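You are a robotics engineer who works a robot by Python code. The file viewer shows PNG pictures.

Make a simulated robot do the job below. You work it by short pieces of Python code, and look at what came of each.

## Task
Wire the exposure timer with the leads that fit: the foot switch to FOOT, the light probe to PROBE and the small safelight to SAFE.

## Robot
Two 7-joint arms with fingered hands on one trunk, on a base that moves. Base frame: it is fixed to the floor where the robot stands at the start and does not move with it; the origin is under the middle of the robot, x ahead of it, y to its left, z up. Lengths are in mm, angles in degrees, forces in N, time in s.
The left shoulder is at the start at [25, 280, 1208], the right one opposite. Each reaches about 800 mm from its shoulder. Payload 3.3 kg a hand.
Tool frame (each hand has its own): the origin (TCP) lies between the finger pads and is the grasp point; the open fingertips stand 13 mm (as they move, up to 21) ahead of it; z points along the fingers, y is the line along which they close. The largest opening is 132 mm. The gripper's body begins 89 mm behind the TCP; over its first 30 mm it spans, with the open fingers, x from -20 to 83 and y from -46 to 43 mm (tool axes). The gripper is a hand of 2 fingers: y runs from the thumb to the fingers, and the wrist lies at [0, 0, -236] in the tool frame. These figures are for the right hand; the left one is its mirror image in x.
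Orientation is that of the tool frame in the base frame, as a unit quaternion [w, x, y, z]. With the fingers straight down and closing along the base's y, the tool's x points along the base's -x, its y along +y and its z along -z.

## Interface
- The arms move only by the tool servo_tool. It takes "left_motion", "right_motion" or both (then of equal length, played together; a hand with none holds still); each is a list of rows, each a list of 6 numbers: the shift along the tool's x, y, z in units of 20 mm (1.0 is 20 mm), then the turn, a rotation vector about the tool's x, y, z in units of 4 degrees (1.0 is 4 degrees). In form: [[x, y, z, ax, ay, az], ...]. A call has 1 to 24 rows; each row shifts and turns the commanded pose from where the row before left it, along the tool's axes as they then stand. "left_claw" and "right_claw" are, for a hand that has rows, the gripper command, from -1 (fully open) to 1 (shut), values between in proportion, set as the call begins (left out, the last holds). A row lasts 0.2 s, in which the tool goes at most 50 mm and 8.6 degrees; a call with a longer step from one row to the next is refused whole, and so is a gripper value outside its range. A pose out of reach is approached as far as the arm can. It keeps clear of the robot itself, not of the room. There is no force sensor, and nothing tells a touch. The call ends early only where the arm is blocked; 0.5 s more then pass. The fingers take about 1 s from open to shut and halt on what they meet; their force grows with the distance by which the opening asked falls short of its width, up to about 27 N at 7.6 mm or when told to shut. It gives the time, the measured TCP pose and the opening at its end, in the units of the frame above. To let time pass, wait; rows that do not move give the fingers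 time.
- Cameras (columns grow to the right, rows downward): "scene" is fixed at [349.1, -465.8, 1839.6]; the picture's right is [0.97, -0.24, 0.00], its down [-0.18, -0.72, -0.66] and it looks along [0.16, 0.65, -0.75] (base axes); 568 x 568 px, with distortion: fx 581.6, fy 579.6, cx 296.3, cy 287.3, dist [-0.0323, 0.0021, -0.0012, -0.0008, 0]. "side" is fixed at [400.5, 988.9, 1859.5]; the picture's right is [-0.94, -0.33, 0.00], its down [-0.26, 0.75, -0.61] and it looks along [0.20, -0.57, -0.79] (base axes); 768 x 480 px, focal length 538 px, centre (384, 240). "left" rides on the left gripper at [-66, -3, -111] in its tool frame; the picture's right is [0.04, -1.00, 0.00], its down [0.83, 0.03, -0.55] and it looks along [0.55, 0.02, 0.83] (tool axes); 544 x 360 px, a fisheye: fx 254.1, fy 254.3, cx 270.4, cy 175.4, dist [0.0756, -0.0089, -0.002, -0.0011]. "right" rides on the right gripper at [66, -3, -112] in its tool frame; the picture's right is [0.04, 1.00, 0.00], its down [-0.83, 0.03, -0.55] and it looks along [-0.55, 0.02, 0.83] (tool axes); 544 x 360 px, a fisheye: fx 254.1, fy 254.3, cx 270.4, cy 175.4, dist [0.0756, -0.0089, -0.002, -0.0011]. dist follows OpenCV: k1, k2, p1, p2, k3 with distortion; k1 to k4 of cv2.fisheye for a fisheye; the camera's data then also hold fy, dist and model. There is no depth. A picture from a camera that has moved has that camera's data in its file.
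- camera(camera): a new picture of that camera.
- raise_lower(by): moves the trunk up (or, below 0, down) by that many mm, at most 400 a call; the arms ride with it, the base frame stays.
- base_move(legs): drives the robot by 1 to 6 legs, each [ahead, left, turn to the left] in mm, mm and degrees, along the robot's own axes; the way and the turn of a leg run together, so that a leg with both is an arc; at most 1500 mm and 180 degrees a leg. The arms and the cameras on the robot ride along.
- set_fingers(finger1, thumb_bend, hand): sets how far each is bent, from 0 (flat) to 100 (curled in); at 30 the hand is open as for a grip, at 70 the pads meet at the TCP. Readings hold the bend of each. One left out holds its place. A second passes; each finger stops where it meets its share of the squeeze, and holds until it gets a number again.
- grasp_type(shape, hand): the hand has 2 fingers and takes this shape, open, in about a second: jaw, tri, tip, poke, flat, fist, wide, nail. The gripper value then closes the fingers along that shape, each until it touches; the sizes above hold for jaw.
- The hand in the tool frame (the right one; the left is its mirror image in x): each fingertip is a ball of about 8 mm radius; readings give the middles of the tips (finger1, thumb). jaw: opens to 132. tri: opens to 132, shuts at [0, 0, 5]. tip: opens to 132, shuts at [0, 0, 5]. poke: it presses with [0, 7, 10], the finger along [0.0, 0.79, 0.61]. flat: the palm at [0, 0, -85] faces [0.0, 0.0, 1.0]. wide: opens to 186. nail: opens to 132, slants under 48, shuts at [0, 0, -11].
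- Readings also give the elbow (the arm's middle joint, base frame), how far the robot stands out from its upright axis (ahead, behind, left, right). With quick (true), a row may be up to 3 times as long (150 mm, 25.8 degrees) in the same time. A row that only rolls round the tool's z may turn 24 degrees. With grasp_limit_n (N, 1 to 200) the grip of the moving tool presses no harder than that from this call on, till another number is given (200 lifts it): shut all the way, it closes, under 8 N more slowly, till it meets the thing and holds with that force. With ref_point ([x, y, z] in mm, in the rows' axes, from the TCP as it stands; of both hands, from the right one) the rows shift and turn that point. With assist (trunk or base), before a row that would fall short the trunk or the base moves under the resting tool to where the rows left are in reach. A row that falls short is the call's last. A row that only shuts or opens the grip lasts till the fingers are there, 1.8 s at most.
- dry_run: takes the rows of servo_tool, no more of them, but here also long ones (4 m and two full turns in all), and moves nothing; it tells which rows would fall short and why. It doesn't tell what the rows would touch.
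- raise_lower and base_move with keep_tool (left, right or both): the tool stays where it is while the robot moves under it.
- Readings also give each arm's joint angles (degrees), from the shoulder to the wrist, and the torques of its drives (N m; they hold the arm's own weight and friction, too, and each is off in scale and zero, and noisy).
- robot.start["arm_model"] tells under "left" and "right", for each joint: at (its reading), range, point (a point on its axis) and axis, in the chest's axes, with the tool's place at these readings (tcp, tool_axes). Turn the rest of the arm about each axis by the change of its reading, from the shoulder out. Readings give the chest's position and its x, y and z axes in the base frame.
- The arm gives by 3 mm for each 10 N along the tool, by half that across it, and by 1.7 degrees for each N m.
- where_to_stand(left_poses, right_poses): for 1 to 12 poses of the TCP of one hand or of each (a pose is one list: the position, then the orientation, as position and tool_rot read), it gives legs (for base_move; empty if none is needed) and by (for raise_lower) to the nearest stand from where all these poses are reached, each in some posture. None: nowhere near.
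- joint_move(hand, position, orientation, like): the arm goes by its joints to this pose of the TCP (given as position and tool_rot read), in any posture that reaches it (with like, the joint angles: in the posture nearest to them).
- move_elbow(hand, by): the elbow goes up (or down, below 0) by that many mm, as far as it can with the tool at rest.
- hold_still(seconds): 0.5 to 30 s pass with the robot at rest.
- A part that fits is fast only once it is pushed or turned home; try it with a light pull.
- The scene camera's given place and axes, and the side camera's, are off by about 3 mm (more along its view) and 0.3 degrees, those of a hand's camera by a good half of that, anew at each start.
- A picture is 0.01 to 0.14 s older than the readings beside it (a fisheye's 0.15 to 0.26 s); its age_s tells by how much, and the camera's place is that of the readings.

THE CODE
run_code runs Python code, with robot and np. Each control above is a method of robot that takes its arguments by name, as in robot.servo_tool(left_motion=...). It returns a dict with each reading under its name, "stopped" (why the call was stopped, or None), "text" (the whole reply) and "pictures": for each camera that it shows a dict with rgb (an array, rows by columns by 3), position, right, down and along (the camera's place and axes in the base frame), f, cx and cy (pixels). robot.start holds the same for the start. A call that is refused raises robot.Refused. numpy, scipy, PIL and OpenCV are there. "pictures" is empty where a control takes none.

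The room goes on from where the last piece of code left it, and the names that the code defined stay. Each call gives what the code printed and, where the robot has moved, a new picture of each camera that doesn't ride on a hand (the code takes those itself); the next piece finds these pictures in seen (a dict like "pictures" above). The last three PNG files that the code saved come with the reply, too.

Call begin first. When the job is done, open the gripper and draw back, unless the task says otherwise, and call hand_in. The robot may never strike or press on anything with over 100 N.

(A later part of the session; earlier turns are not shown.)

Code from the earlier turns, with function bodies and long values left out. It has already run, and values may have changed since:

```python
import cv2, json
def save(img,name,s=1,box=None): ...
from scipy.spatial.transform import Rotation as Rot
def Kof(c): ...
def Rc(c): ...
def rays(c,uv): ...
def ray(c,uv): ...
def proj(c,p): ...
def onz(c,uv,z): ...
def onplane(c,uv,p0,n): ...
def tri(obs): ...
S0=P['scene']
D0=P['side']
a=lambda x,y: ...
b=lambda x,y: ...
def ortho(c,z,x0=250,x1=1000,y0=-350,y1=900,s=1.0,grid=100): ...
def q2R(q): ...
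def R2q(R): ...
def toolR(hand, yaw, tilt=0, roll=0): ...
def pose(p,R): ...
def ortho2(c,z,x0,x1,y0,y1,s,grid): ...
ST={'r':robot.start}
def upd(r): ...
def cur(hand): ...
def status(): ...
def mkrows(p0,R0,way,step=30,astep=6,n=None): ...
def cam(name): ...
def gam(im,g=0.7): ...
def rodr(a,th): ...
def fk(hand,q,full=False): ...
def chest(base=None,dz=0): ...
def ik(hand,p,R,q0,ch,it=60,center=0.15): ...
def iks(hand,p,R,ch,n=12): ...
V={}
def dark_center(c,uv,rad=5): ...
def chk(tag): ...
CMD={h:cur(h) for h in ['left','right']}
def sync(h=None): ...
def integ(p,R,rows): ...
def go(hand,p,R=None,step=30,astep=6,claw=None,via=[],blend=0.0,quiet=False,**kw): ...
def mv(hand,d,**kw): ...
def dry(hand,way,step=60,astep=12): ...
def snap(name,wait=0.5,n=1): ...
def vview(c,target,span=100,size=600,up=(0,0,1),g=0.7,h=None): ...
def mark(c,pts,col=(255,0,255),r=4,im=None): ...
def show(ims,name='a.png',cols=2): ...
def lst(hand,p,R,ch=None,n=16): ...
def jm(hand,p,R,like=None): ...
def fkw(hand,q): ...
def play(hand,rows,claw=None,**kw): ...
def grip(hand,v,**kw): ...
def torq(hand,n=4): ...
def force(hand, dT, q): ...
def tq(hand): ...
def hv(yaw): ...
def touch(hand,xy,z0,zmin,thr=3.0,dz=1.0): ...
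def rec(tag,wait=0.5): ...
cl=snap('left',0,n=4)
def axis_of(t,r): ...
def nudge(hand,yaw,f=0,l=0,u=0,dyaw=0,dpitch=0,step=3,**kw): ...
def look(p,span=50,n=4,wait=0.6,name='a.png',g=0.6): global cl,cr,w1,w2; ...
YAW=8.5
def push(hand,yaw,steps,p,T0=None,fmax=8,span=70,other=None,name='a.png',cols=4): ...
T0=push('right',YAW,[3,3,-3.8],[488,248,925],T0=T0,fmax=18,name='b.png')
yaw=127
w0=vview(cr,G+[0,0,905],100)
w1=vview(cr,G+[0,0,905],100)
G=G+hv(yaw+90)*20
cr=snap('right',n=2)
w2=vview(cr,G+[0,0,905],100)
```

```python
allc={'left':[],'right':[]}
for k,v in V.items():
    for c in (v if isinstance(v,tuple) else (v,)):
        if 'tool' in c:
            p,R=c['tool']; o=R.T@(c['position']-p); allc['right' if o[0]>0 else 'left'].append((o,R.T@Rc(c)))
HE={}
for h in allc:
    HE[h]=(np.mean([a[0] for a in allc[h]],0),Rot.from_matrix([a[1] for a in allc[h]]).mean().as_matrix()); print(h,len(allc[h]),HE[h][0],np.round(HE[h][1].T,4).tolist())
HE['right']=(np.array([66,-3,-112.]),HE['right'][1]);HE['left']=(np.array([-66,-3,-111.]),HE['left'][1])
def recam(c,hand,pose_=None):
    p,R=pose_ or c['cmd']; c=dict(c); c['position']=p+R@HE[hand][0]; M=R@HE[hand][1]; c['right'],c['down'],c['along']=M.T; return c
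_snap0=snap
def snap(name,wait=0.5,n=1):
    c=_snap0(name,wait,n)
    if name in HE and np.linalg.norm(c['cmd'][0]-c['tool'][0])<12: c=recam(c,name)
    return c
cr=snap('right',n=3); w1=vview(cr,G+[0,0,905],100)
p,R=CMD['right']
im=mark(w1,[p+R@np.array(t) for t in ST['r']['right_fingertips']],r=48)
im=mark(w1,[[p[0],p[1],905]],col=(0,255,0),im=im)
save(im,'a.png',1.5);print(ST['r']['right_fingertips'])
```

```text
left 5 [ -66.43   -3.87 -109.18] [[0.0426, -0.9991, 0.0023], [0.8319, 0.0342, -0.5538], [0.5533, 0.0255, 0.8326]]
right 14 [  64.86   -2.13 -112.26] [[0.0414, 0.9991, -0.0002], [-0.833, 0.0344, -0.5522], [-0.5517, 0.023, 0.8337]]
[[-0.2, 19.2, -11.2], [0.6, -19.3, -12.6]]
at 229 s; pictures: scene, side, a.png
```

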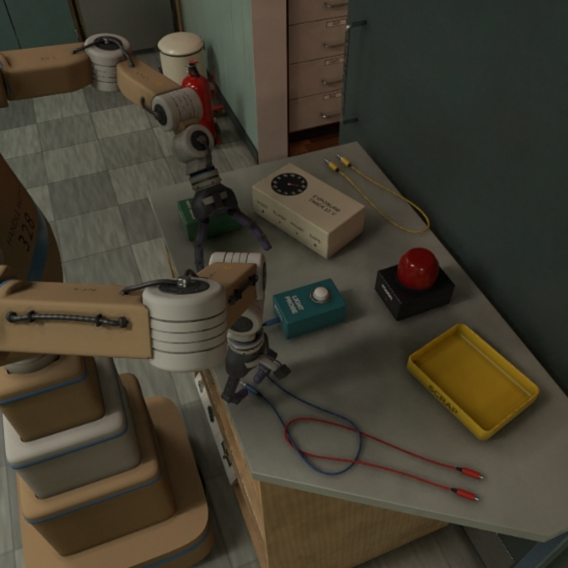

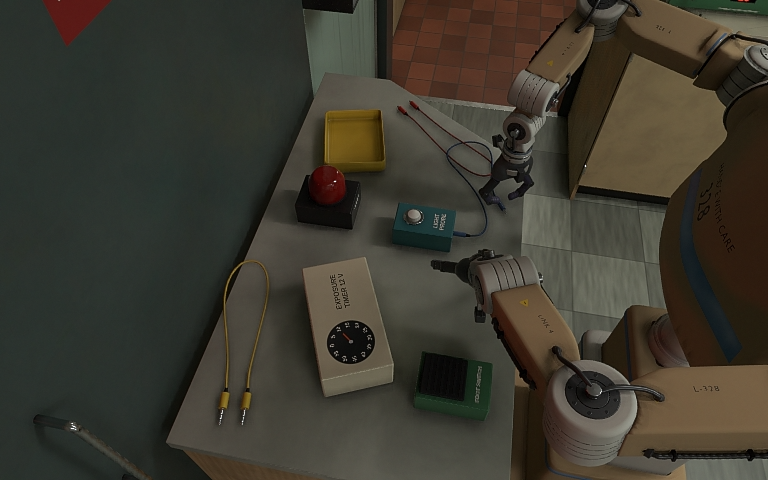

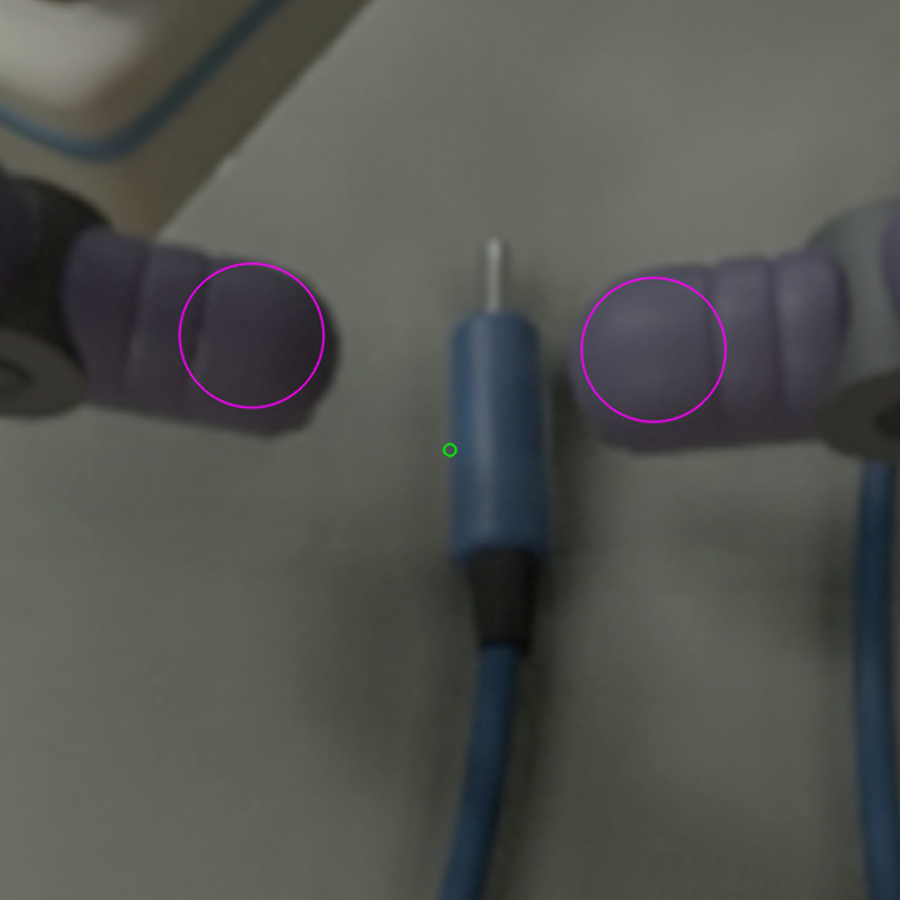

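```python
def plug_from(w,tip_px,rel_px,z):
    t_=onz(w,tip_px,z);r_=onz(w,rel_px,z);d=t_-r_;yaw=np.degrees(np.arctan2(d[1],d[0]));print('tip',t_,'relief',r_,'len',np.linalg.norm(d),'yaw',yaw);return t_*[1,1,0],yaw
def pinch(hand,G,yaw,zc=896.5,forces=(5,12),zr=905,lift=5):
    ims=[]
    def rec(tag,wait):
        c=snap(hand,wait,n=2);T,q=tq(hand)
        print(tag,'z',cur(hand)[0][2],'w',ST['r'][hand+'_width'],ST['r'][hand+'_fingertips'],'F',force(hand,T-T0,q))
        p=CMD[hand][0]; ims.append(vview(c,[p[0],p[1],max(zr,p[2]+zr-zc)],70,400,g=.6))
    go(hand,G+[0,0,zc+12],toolR(hand,yaw,0),step=8)
    T0=touch(hand,G[:2],zc+3.5,zc-5,thr=4); rec('down',0.5)
    for f in forces:
        grip(hand,1,grasp_limit_n=f); rec('f%d'%f,3.5 if f<8 else 1.5)
    for i in range(lift):
        mv(hand,[0,0,2],quiet=True)
    rec('lift',1.0); show(ims,cols=len(ims)); return T0
t_,yaw=plug_from(w1,(494/1.5,241/1.5),(503/1.5,645/1.5),905)
G=t_-hv(yaw)*31.5
T0=pinch('right',G,yaw)
```

```text
tip [395.75 135.58 905.  ] relief [428.75  95.75 905.  ] len 51.725553747901465 yaw 129.64575503957235
right at [416.7 111.9 909.2] err [0.85 0.58 0.7 ] rot err [ 0.2   0.16 -0.21] w 21.9
  z 899.0 meas 900.0 F [-0.17 -0.28  0.24]
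  z 898.0 meas 899.5 F [ 0.05 -0.35 -0.24]
  z 897.0 meas 897.9 F [-0.06 -0.31  1.06]
  z 896.0 meas 896.3 F [-0.02 -0.44  1.09]
  z 895.0 meas 896.2 F [-0.32  0.13  2.56]
  z 894.0 meas 896.4 F [-1.16 -0.38  5.33]
down z 896.1 w 21.1 [[-0.2, 19.2, -11.2], [0.0, -19.0, -10.7]] F [-1.27 -0.4   6.1 ]
right claw 1 w 11.5 [73.0, 57.0] [[0.0, 12.2, -11.2], [0.0, -14.0, -11.5]]
f5 z 896.2 w 7.6 [[-0.7, 9.7, -11.0], [-0.3, -13.2, -11.7]] F [-0.12 -0.18  3.77]
right claw 1 w 7.2 [74.0, 58.0] [[-0.6, 9.7, -11.6], [0.4, -12.3, -13.1]]
f12 z 895.3 w 6.6 [[-0.6, 9.7, -11.6], [0.4, -12.3, -13.1]] F [-0.31 -0.18  3.46]
lift z 904.6 w 6.5 [[-0.4, 9.1, -12.4], [0.7, -12.1, -12.2]] F [ 0.15 -0.06 -0.44]
at 245 s; pictures: scene, side, a.png
```

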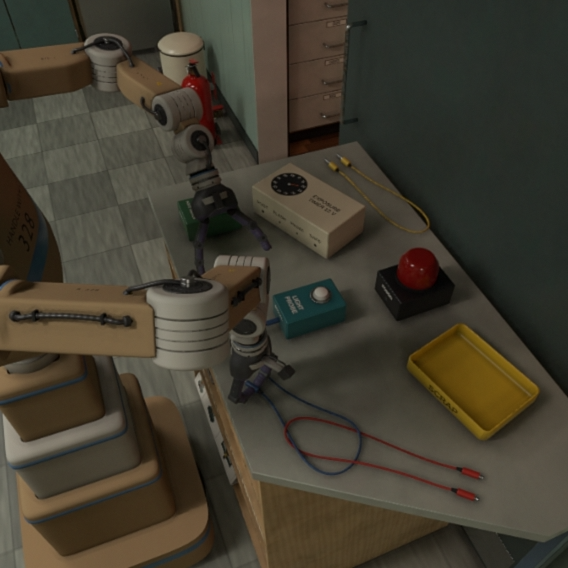

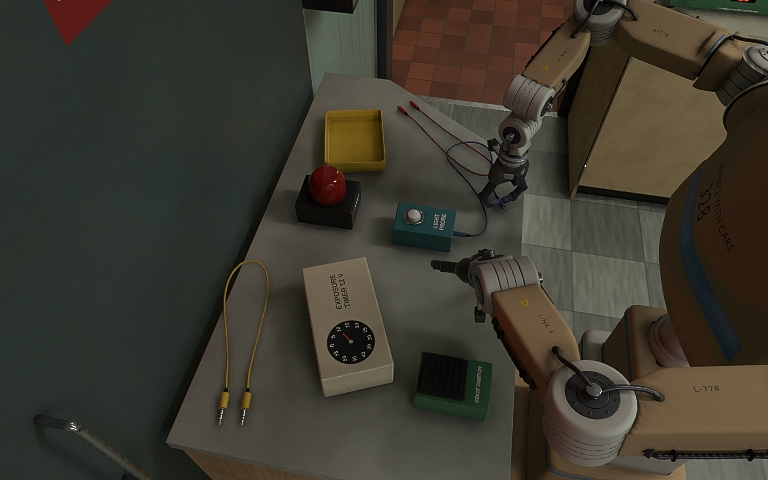

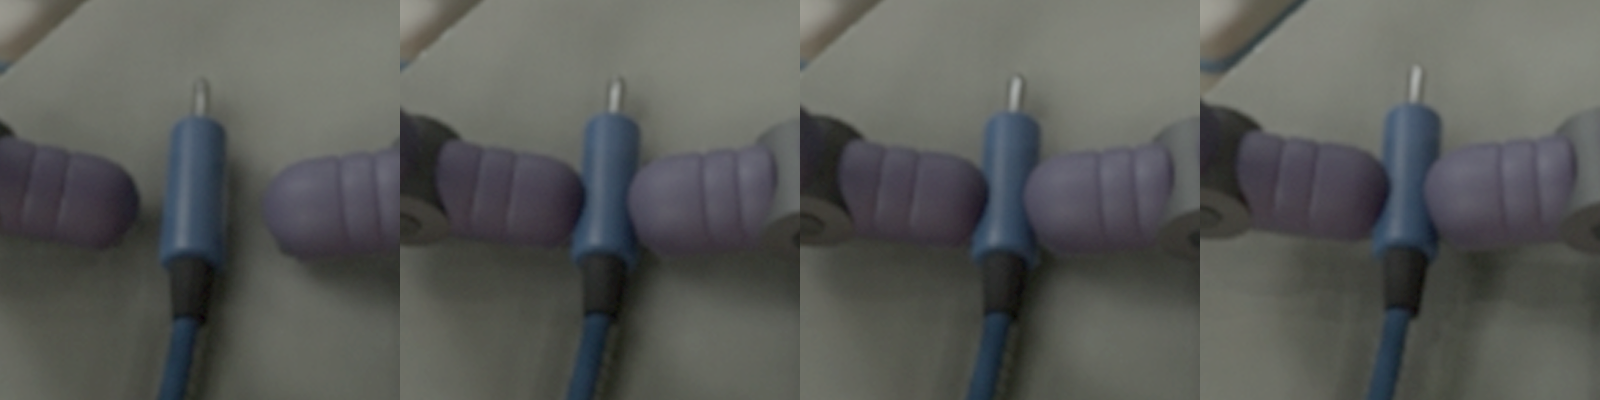

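```python
grip('right',1,grasp_limit_n=20); upd(robot.hold_still(seconds=1)); print(ST['r']['right_width'])
mv('right',[0,0,45],step=6)
def basepose(d,s,h=8): 
    p=hv(8)*d+hv(98)*s; return [p[0],p[1],h]
b=ST['r']['robot x, y, heading'];print('now d,s',np.r_[b[:2],0]@hv(8),np.r_[b[:2],0]@hv(98))
qR=ST['r']['right_joint angles'];qL=ST['r']['left_joint angles']
for d,s in [(40,560),(70,540),(70,600),(70,660)]:
  for dz in [0,-50]:
    ch=chest(basepose(d,s),dz); out=[]
    for hand,p,R,q in [('right',[545,455,921],toolR('right',31.5,0),[90,9,-114,74,-67,7,45]),('right',[575,474,921],toolR('right',31.5,0),[90,9,-114,74,-67,7,45]),('left',[530,540,1006],toolR('left',-48,60),qL)]:
        q,e,m,pts=ik(hand,p,R,q,ch); out.append((np.round(q).astype(int).tolist(),round(e,1),round(m)))
    print(d,s,dz,out)
```

```text
right claw 1 w 5.6 [75.0, 89.0] [[-0.4, 9.1, -12.4], [0.7, -12.1, -12.2]]
4.9
right at [416.2 112.4 949.9] err [0.35 1.08 0.9 ] rot err [ 0.2   0.16 -0.21] w 4.6
now d,s 38.501185021738934 333.5881274145137
40 560 0 [([91, -6, -147, 34, -42, 46, 40], np.float64(63.4), 0), ([91, -7, -147, 34, -35, 50, 48], np.float64(127.6), 0), ([65, 6, -80, 63, -22, -11, -24], np.float64(0.0), 29)]
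40 560 -50 [([98, -6, -147, 39, -45, 49, 40], np.float64(56.0), 0), ([98, -6, -147, 37, -37, 53, 48], np.float64(122.3), 0), ([70, 8, -79, 70, -27, -14, -17], np.float64(0.0), 31)]
70 540 0 [([89, -10, -147, 32, -49, 45, 37], np.float64(15.4), 0), ([91, -10, -147, 34, -41, 48, 45], np.float64(80.7), 0), ([62, 13, -80, 77, -22, -17, -23], np.float64(0.0), 36)]
70 540 -50 [([93, -12, -147, 27, -57, 50, 30], np.float64(1.8), 0), ([98, -9, -147, 38, -42, 51, 46], np.float64(73.3), 0), ([68, 15, -79, 83, -28, -20, -15], np.float64(0.0), 38)]
70 600 0 [([88, -5, -146, 28, -53, 45, 26], np.float64(0.0), 1), ([91, -4, -147, 34, -43, 46, 37], np.float64(60.3), 0), ([63, 2, -81, 66, -20, -18, -23], np.float64(0.0), 25)]
70 600 -50 [([95, -3, -139, 32, -63, 43, 20], np.float64(0.0), 8), ([98, -3, -147, 39, -45, 49, 37], np.float64(53.4), 0), ([69, 3, -80, 72, -26, -21, -15], np.float64(0.0), 26)]
70 660 0 [([88, 3, -142, 27, -57, 42, 16], np.float64(0.0), 5), ([90, 2, -147, 33, -44, 46, 30], np.float64(51.1), 0), ([64, -12, -82, 50, -19, -15, -24], np.float64(0.0), 11)]
70 660 -50 [([94, 5, -135, 32, -66, 39, 10], np.float64(0.0), 12), ([97, 3, -147, 36, -48, 49, 28], np.float64(42.3), 0), ([71, -9, -81, 57, -24, -19, -16], np.float64(0.0), 14)]
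at 249 s; pictures: scene, side
```

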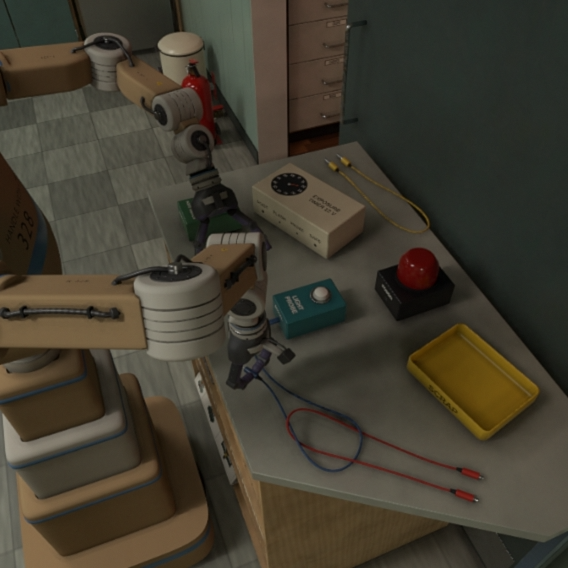

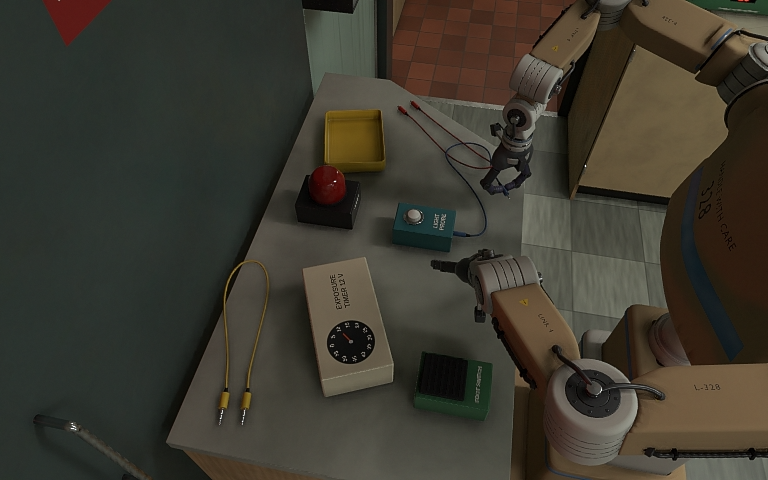

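```python
def support(th):
    t=np.radians(abs(th)); return 190*np.cos(t)+175*np.sin(t)+60
def evalbase(tasks,d,s,th,dz):
    ch=chest(basepose(d,s,8+th),dz); out=[]
    for hand,p,R,q in tasks:
        q,e,m,pts=ik(hand,p,R,q,ch,it=40); out.append((np.round(q).astype(int).tolist(),round(float(e),1),round(float(m))))
    return out
def search(tasks,ths,ss,dzs,lim=345,top=6):
    res=[]
    for th in ths:
        d=lim-support(th)
        for s in ss:
            for dz in dzs:
                o=evalbase(tasks,d,s,th,dz); sc=min(m-e*2 for q,e,m in o); res.append((sc,round(d),s,th,dz,o))
    res.sort(key=lambda r:-r[0])
    for r in res[:top]: print(r)
    return res
tasks=[('right',[578,476,921],toolR('right',31.5,0),[90,9,-114,54,-67,27,25]),('left',[520,545,1006],toolR('left',-48,60),[63,2,-81,66,-20,-18,-23])]
res=search(tasks,[0,10,20,30],[500,560,620,680],[0,-60,-120])
```

```text
(12.0, 67, 560, 10, -60, [([96, 3, -135, 33, -67, 40, 23], 0.0, 12), ([70, -2, -77, 67, -31, -13, -21], 0.0, 21)])
(10.0, 67, 620, 10, -120, [([105, 13, -131, 42, -74, 37, 15], 0.0, 10), ([79, -13, -76, 58, -35, -13, -14], 0.0, 10)])
(10.0, 47, 500, 20, -60, [([96, 13, -122, 41, -73, 26, 26], 0.0, 11), ([76, -13, -82, 43, -32, 8, -26], 0.0, 10)])
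(9.0, 67, 560, 10, -120, [([104, 3, -138, 38, -69, 45, 24], 0.0, 9), ([77, -2, -74, 70, -38, -14, -13], 0.0, 21)])
(9.0, 67, 620, 10, -60, [([96, 13, -126, 37, -72, 30, 13], 0.0, 12), ([71, -14, -79, 53, -29, -12, -21], 0.0, 9)])
(9.0, 47, 500, 20, -120, [([105, 13, -128, 46, -75, 34, 29], 0.0, 9), ([82, -11, -78, 49, -38, 6, -21], 0.0, 12)])
at 249 s; pictures: none, as the robot has not moved
```

```python
go('left',[400,500,1120],toolR('left',-58,55),step=30)
def carry(hand,way,step=10,astep=4):
    for p,R in way:
        r=go(hand,p,R,step=step,astep=astep)
        if r['stopped'] or r[hand+'_width']<2.5: print('ABORT');return False
    return True
carry('right',[([410,190,960],toolR('right',100,0)),([410,260,960],toolR('right',80,0)),([420,320,955],toolR('right',65,0))])
cr=snap('right'); show([vview(cr,CMD['right'][0]+[0,0,8],160)],cols=1)
```

```text
left at [ 399.1  502.1 1116.5] err [-0.9  2.1 -3.5] rot err [-0.22  0.06 -0.13] w 130.7
right at [410.1 191.3 959.6] err [ 0.1  1.3 -0.4] rot err [ 0.09 -0.07  0.07] w 4.6
right at [410.5 260.5 960.3] err [0.5 0.5 0.3] rot err [-0.15  0.18  0.34] w 4.6
right at [420.5 320.3 955.6] err [0.5 0.3 0.6] rot err [-0.1  -0.06  0.09] w 4.6
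at 258 s; pictures: scene, side, a.png
```

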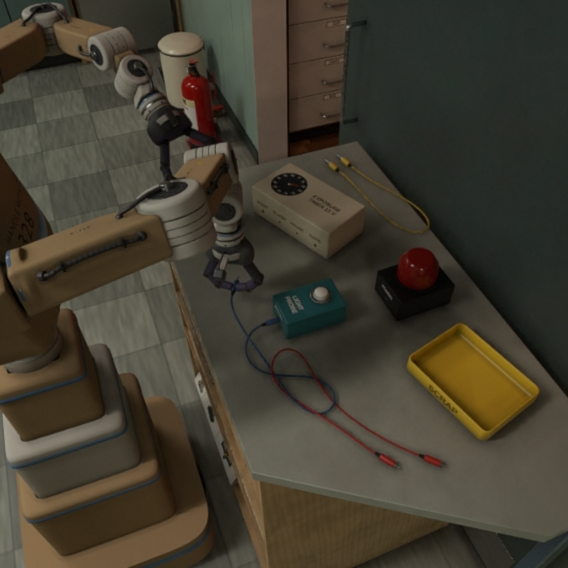

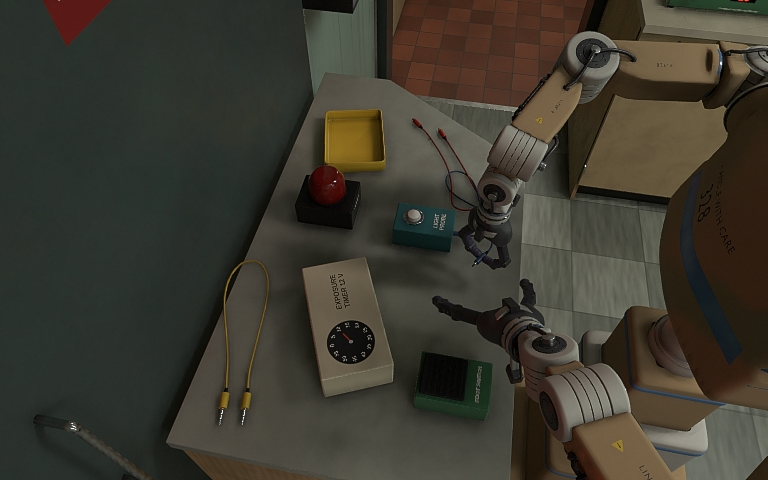

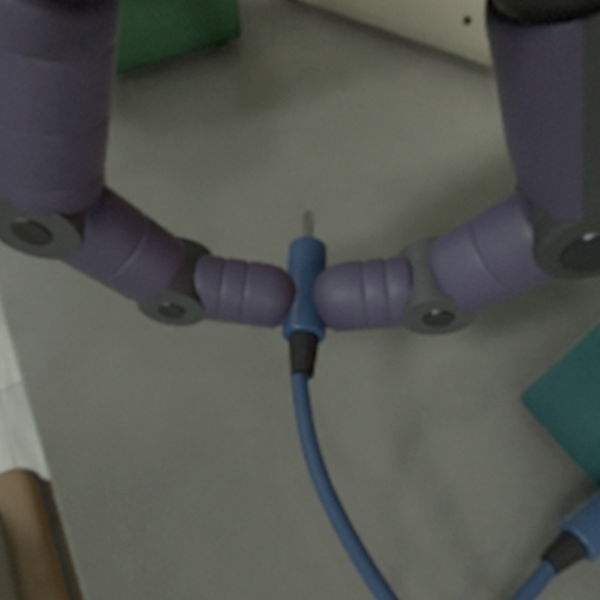

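```python
def base_to(d,s,th,keep=None,order='move_turn'):
    b=ST['r']['robot x, y, heading']; t=basepose(d,s,8+th); dv=np.array([t[0]-b[0],t[1]-b[1],0]); turn=float(t[2]-b[2])
    if order=='move_turn': legs=[[float(dv@hv(b[2])),float(dv@hv(b[2]+90)),0.],[0.,0.,turn]]
    else: legs=[[0.,0.,turn],[float(dv@hv(t[2])),float(dv@hv(t[2]+90)),0.]]
    legs=[l for l in legs if abs(l[0])+abs(l[1])>2 or abs(l[2])>0.7]
    kw={'keep_tool':keep} if keep else {}
    r=upd(robot.base_move(legs=legs,**kw)); b=r['robot x, y, heading']
    print('legs',np.round(legs,1).tolist(),'-> d,s,th',np.r_[b[:2],0]@hv(8),np.r_[b[:2],0]@hv(98),b[2]-8,'stopped',r['stopped'],[ln for ln in r['text'].split('\n') if ln.split(':')[0] not in robot.start and 'joints allow' not in ln])
    resync(); return r
def resync():
    upd(robot.hold_still(seconds=0.5)); sync()
def trunk(by,keep=None):
    kw={'keep_tool':keep} if keep else {}
    r=upd(robot.raise_lower(by=float(by),**kw)); print('trunk',r['chest position'],r['stopped']); resync()
base_to(62,560,10,keep='right')
trunk(-50,keep='right')
status()
```

```text
legs [[23.1, 226.4, 0.0], [0.0, 0.0, 10.1]] -> d,s,th 63.053475250118964 557.1467663541472 9.8 stopped None []
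trunk [-8.4, 565.7, 1259.0] None
left [ 356.8  798.1 1066.8] z [ 0.54 -0.61 -0.57] x [ 0.38 -0.42  0.82] w 130.7 q [64.8, 51.7, -57.0, 119.2, -53.0, -3.0, -7.4] elb [33.1, 1099.3, 1186.1]
right [419.7 318.1 956.8] z [ 0. -0. -1.] x [-0.42 -0.91  0.  ] w 4.6 q [108.2, 56.6, -113.4, 115.8, -78.3, 4.6, 10.5] elb [327.4, 142.3, 1304.6]
base [-15.1, 560.5, 17.8] chest [-8.4, 565.7, 1258.9] trunk [-539.0, 222.0] t 267.6 stopped None
at 268 s; pictures: scene, side
```

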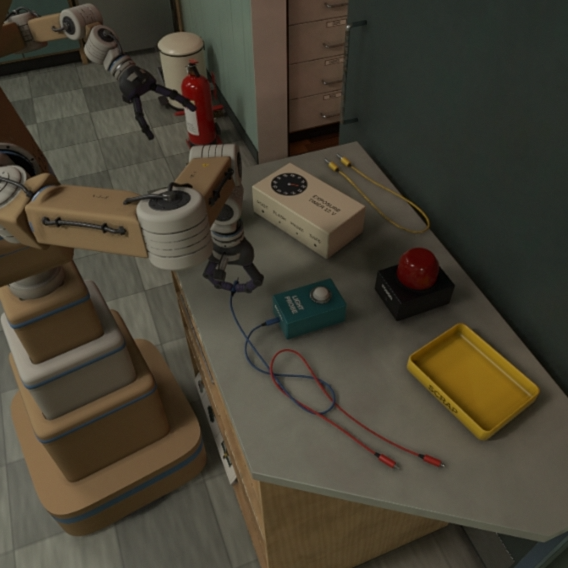

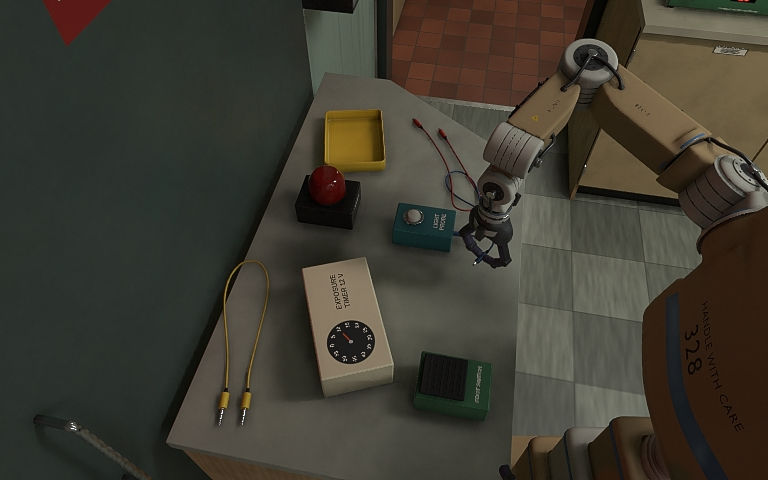

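```python
a=lambda x,y:((x+.5)/3-.5+140,(y+.5)/3-.5+130)
b=lambda x,y:((x+.5)/3-.5+150,(y+.5)/3-.5+60)
for u,v in [(a(293,234),b(826,880)),(a(262,177),b(807,998)),(a(192,256),b(953,901)),(a(169,200),b(940,1020))]: print('pedal',*tri([(S0,u),(D0,v)]))
YAW=31.5
way=[([470,390,950],toolR('right',50,0)),([520,440,940],toolR('right',35,0)),([543,454,924],toolR('right',YAW,0))]
if dry('right',way+[([578,476,924],toolR('right',YAW,0))]): carry('right',way)
way=[([490,620,1070],toolR('left',-48,60)),([518,548,1030],toolR('left',-48,60))]
if dry('left',way): go('left',*way[1],via=way[:1],step=20)
status()
look([575,474,930],110)
```

```text
pedal [467.54 561.56 964.42] [2.88 2.88]
pedal [456.4  635.65 964.5 ] [3.47 3.47]
pedal [390.46 551.15 967.37] [4.55 4.55]
pedal [381.13 623.54 965.46] [3.49 3.49]
6 rows: every row is in reach
right at [469.6 390.6 950.2] err [-0.4  0.6  0.2] rot err [ 0.1   0.05 -0.2 ] w 4.5
right at [520.3 439.8 940.5] err [ 0.3 -0.2  0.5] rot err [-0.15 -0.29  0.02] w 4.5
right at [542.5 454.4 923.6] err [-0.5  0.4 -0.4] rot err [-0.05 -0.25 -0.18] w 4.5
6 rows: every row is in reach
left at [ 518.8  547.9 1030.3] err [ 0.8 -0.1  0.3] rot err [ 0.16  0.17 -0.06] w 130.7
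left [ 518.8  547.9 1030.3] z [ 0.58 -0.64 -0.5 ] x [ 0.34 -0.37  0.86] w 130.7 q [69.7, -2.6, -70.9, 67.3, -36.4, -15.5, -22.8] elb [192.1, 885.9, 1162.7]
right [542.8 452.1 923.6] z [ 0.  0. -1.] x [-0.85 -0.52 -0.  ] w 4.5 q [99.7, 18.9, -120.3, 61.8, -69.0, 19.8, 30.8] elb [382.6, 322.3, 1286.3]
base [-15.1, 560.5, 17.8] chest [-6.1, 564.5, 1254.9] trunk [-539.0, 222.0] t 278.2 stopped None
at 279 s; pictures: scene, side, a.png
```

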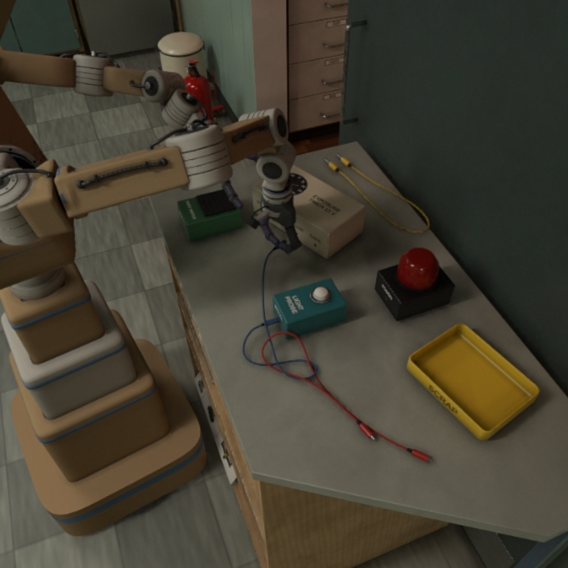

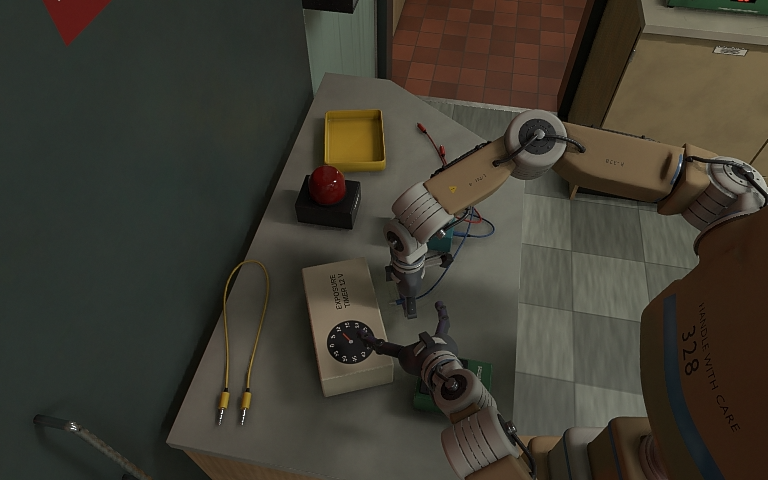

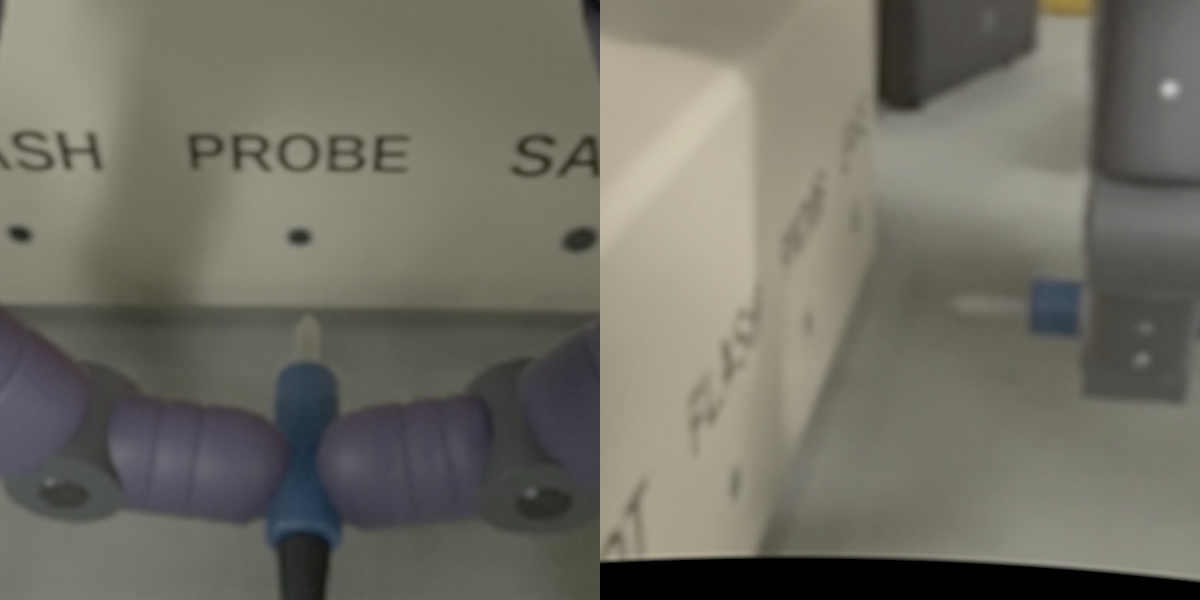

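```python
def rel(tr,tl,sr,sl,yaw):
    tp,e1=tri([(w1,tr),(w2,tl)]); so,e2=tri([(w1,sr),(w2,sl)]); d=so-tp
    print('tip',tp,e1,'socket',so,e2); print('socket-tip: fwd %.2f left %.2f up %.2f'%(d@hv(yaw),d@hv(yaw+90),d[2])); return tp,so
tp,so=rel((308,316),(353,303),(300,237),(209,322),YAW)
A=onz(w1,(21,234),so[2]);B=onz(w1,(579,239),so[2]);print(A,B,axis_of(A,B))
print('tip in tool',CMD['right'][1].T@(tp-CMD['right'][0]))
p=tp-hv(YAW)*26
w3=vview(cr,p,90);w4=vview(cl,p,90);show([w3,w4])
```

```text
tip [568.64 468.72 931.11] [2.27 2.27] socket [589.95 484.29 926.58] [2.11 2.11]
socket-tip: fwd 26.30 left 2.14 up -4.54
[562.08 534.02 926.58] [623.61 437.66 926.58] (np.float64(114.32896919725194), np.float64(122.56242692676568), np.float64(0.0))
tip in tool [-29.56  -0.85  -7.11]
at 279 s; pictures: a.png
```

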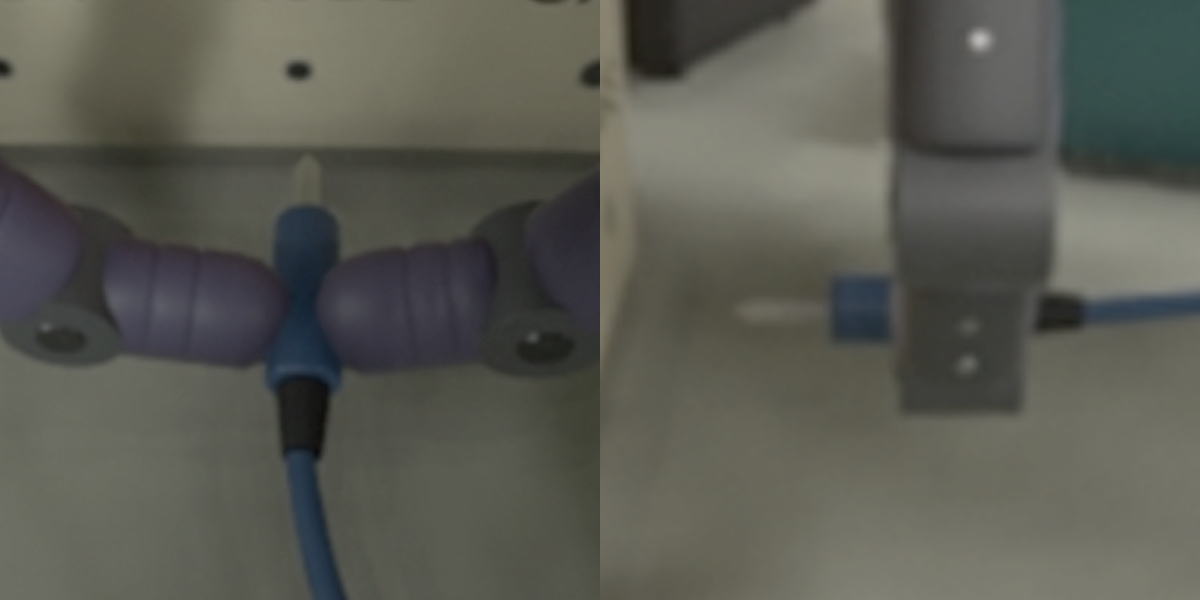

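```python
t2,e=tri([(w3,(308,156)),(w4,(137,311))]);r2,e2=tri([(w3,(302,452)),(w4,(484,312))]);L,py,pp=axis_of(t2,r2);print(t2,r2,e,e2,L,py,pp)
YAW=32.3; TIP=np.array([-31,-0.8,-7.])
nudge('right',31.5,f=21,l=2.1-0.05,u=-4.5,dyaw=YAW-py,dpitch=-pp*0.7)
look([586,482,927],50)
```

```text
[568.67 468.7  931.18] [524.56 441.14 929.68] [2.32 2.32] [2.06 2.06] 52.03677097176448 32.00230978425863 1.6455393660645774
right at [558.7 466.6 919.6] err [-1.1   0.09 -0.52] rot err [ 0.02 -0.19 -0.11] w 4.5
at 282 s; pictures: scene, side, a.png
```

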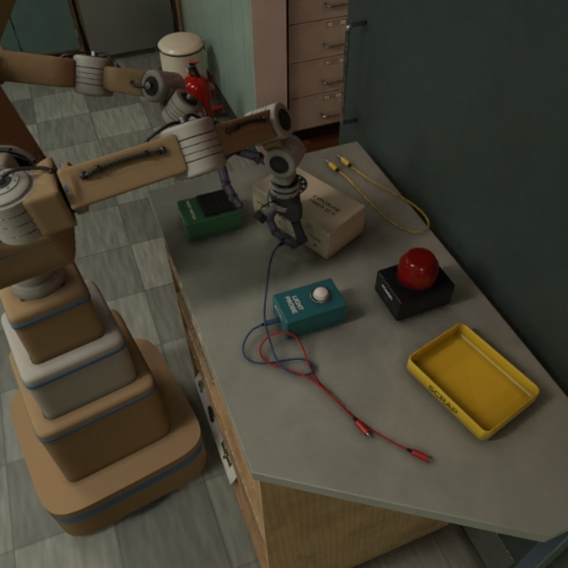

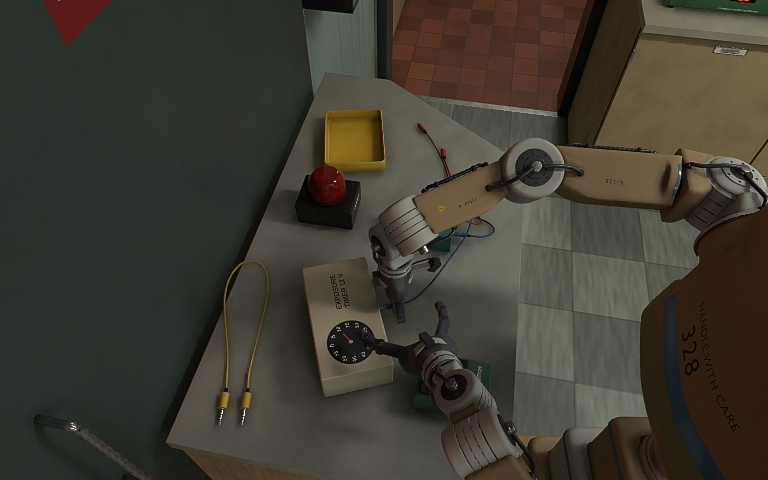

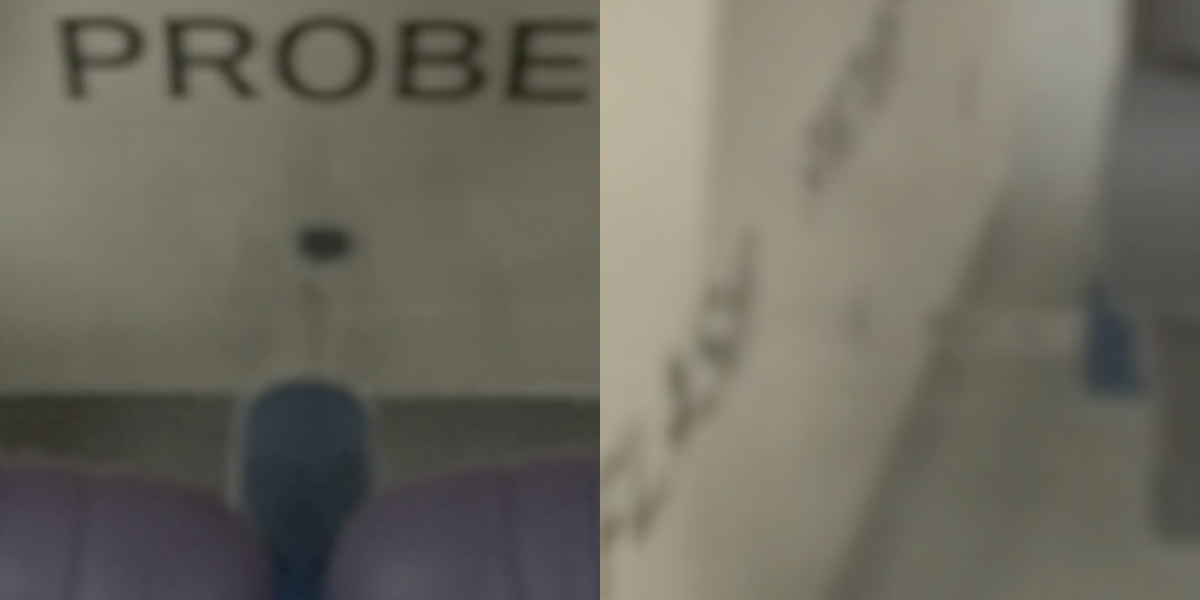

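```python
def stretch(im,lo=1,hi=99.5,box=None):
    x=im.astype(float); s=x if box is None else x[box[1]:box[3],box[0]:box[2]]
    a,b=np.percentile(s,lo),np.percentile(s,hi); return np.clip((x-a)/(b-a)*255,0,255).astype(np.uint8)
# tip ray of the earlier right picture, kept in tool axes
pp_,RR_=None,None
Rprev=Rc(w3); 
d_world=ray(w3,(308,156)); 
Rtool_prev=toolR('right',31.5,0)
print(np.degrees(Rot.from_matrix(CMD['right'][1]@Rtool_prev.T).as_rotvec()))
tipray=(rodr([0,0,1],0)@CMD['right'][1]).T@ (rodr([0,0,1],np.radians(YAW-py))@rodr(hv(31.5-90),np.radians(-pp*0.7))@d_world)
def tippx(w,hand='right'): return proj(w,w['position']+CMD[hand][1]@tipray*100)[0]
print(tippx(w1))
im1=stretch(w1['rgb'],box=(200,200,420,380)); u=tippx(w1); cv2.circle(im1,(int(u[0]),int(u[1])),3,(255,0,255),1)
show([im1,stretch(w2['rgb'],box=(200,250,470,400))])
print(dark_center(w1,(324,243),40),dark_center(w2,(257,318),30))
```

```text
[-0.6   0.98  0.3 ]
[309.01 281.4 ]
[324.54 243.59] [260.48 325.53]
at 282 s; pictures: a.png
```

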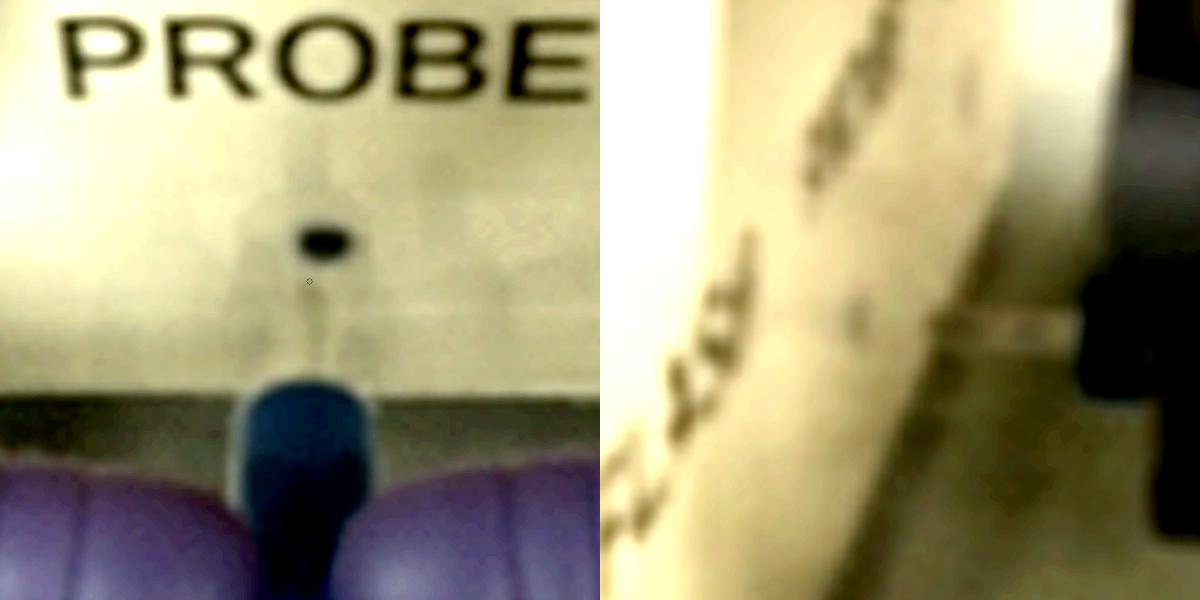

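```python
tp,so=rel((309,281.4),(318,327),(324.5,243.6),(258,321),YAW); d=so-tp
nudge('right',YAW,f=d@hv(YAW)-2,l=d@hv(YAW+90),u=d[2])
def look2(p,span=50,n=4,hand='right'):
    look(p,span,n); im1=stretch(w1['rgb'],box=(200,200,420,380)); u=tippx(w1); print('tip px',u); cv2.circle(im1,(int(u[0]),int(u[1])),3,(255,0,255),1)
    show([im1,stretch(w2['rgb'],box=(200,250,470,400))])
look2([586,482,927])
```

```text
tip [586.21 481.69 926.05] [2.18 2.18] socket [591.33 483.36 925.43] [1.98 1.98]
socket-tip: fwd 5.22 left -1.32 up -0.62
right at [561.7 467.5 919.5] err [-1.53  0.39 -0.01] rot err [-0.12 -0.11 -0.22] w 4.5
tip px [325.77 258.21]
at 283 s; pictures: scene, side, a.png
```

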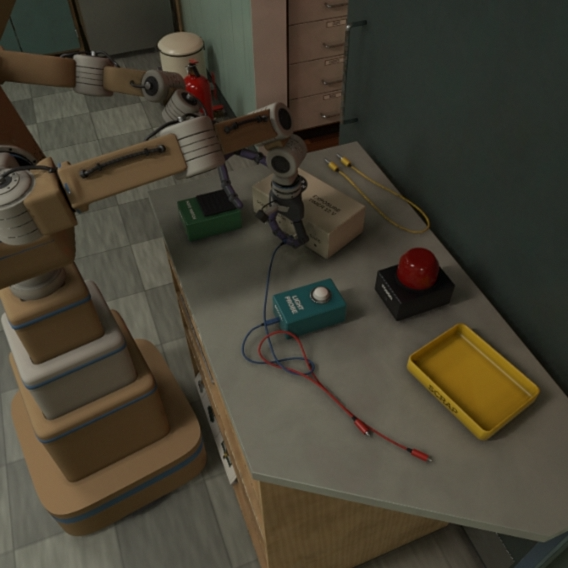

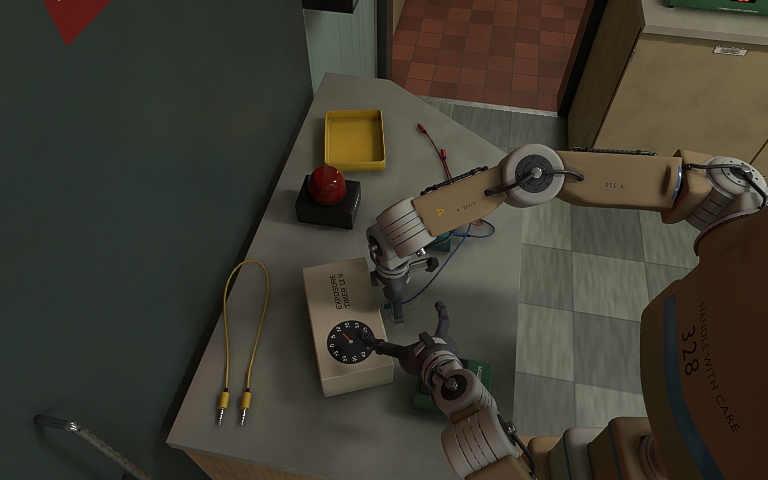

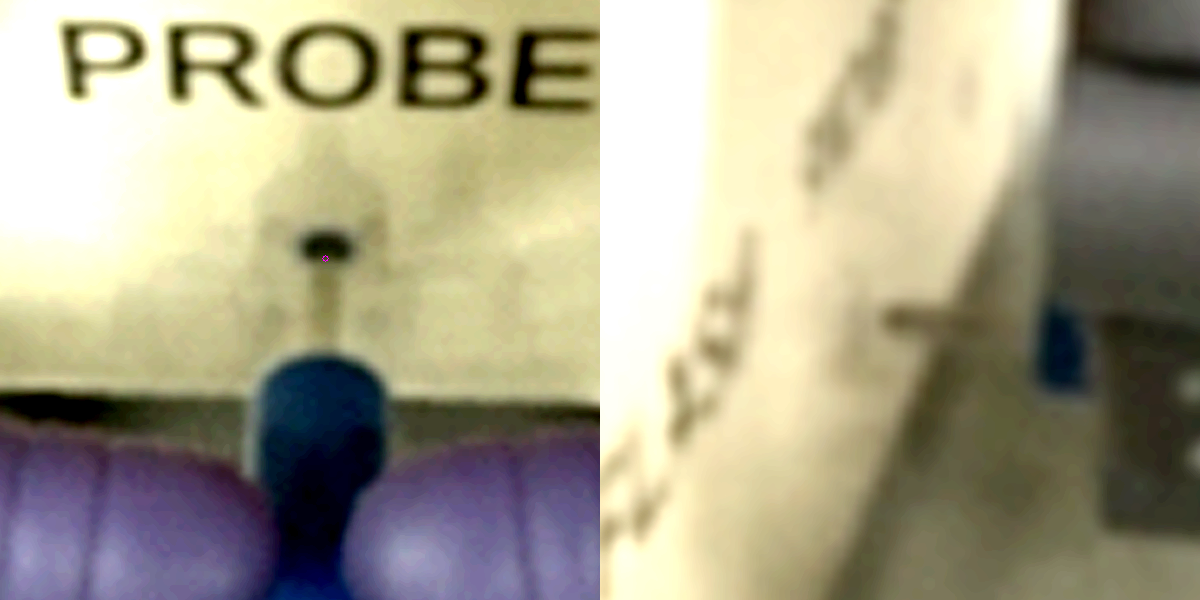

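```python
T0=push('right',YAW,[2,2,2,2,2,2,2,1.5],[580,478,927],fmax=9,span=80)
```

```text
adv 2.0 F(f,l,u) [-0.16 -0.03 -0.23] pos [564.5 468.4 919.8] w 4.5
adv 4.0 F(f,l,u) [-0.22  0.33 -1.08] pos [565.5 469.8 920.3] w 4.5
adv 6.0 F(f,l,u) [-1.91  0.73 -1.51] pos [568.2 470.4 919. ] w 4.3
adv 8.0 F(f,l,u) [-1.7  -0.12 -0.93] pos [571.8 471.5 919.5] w 4.3
adv 10.0 F(f,l,u) [-2.81  0.48 -0.98] pos [571.8 472.8 918.9] w 4.3
adv 12.0 F(f,l,u) [-4.55  0.86 -1.27] pos [570.6 473.5 918.9] w 4.2
adv 14.0 F(f,l,u) [-7.23  0.71 -0.47] pos [573.3 472.5 918.8] w 4.2
adv 15.5 F(f,l,u) [-8.92  0.72 -0.98] pos [574.2 474.9 918.5] w 4.2
at 293 s; pictures: scene, side, a.png
```

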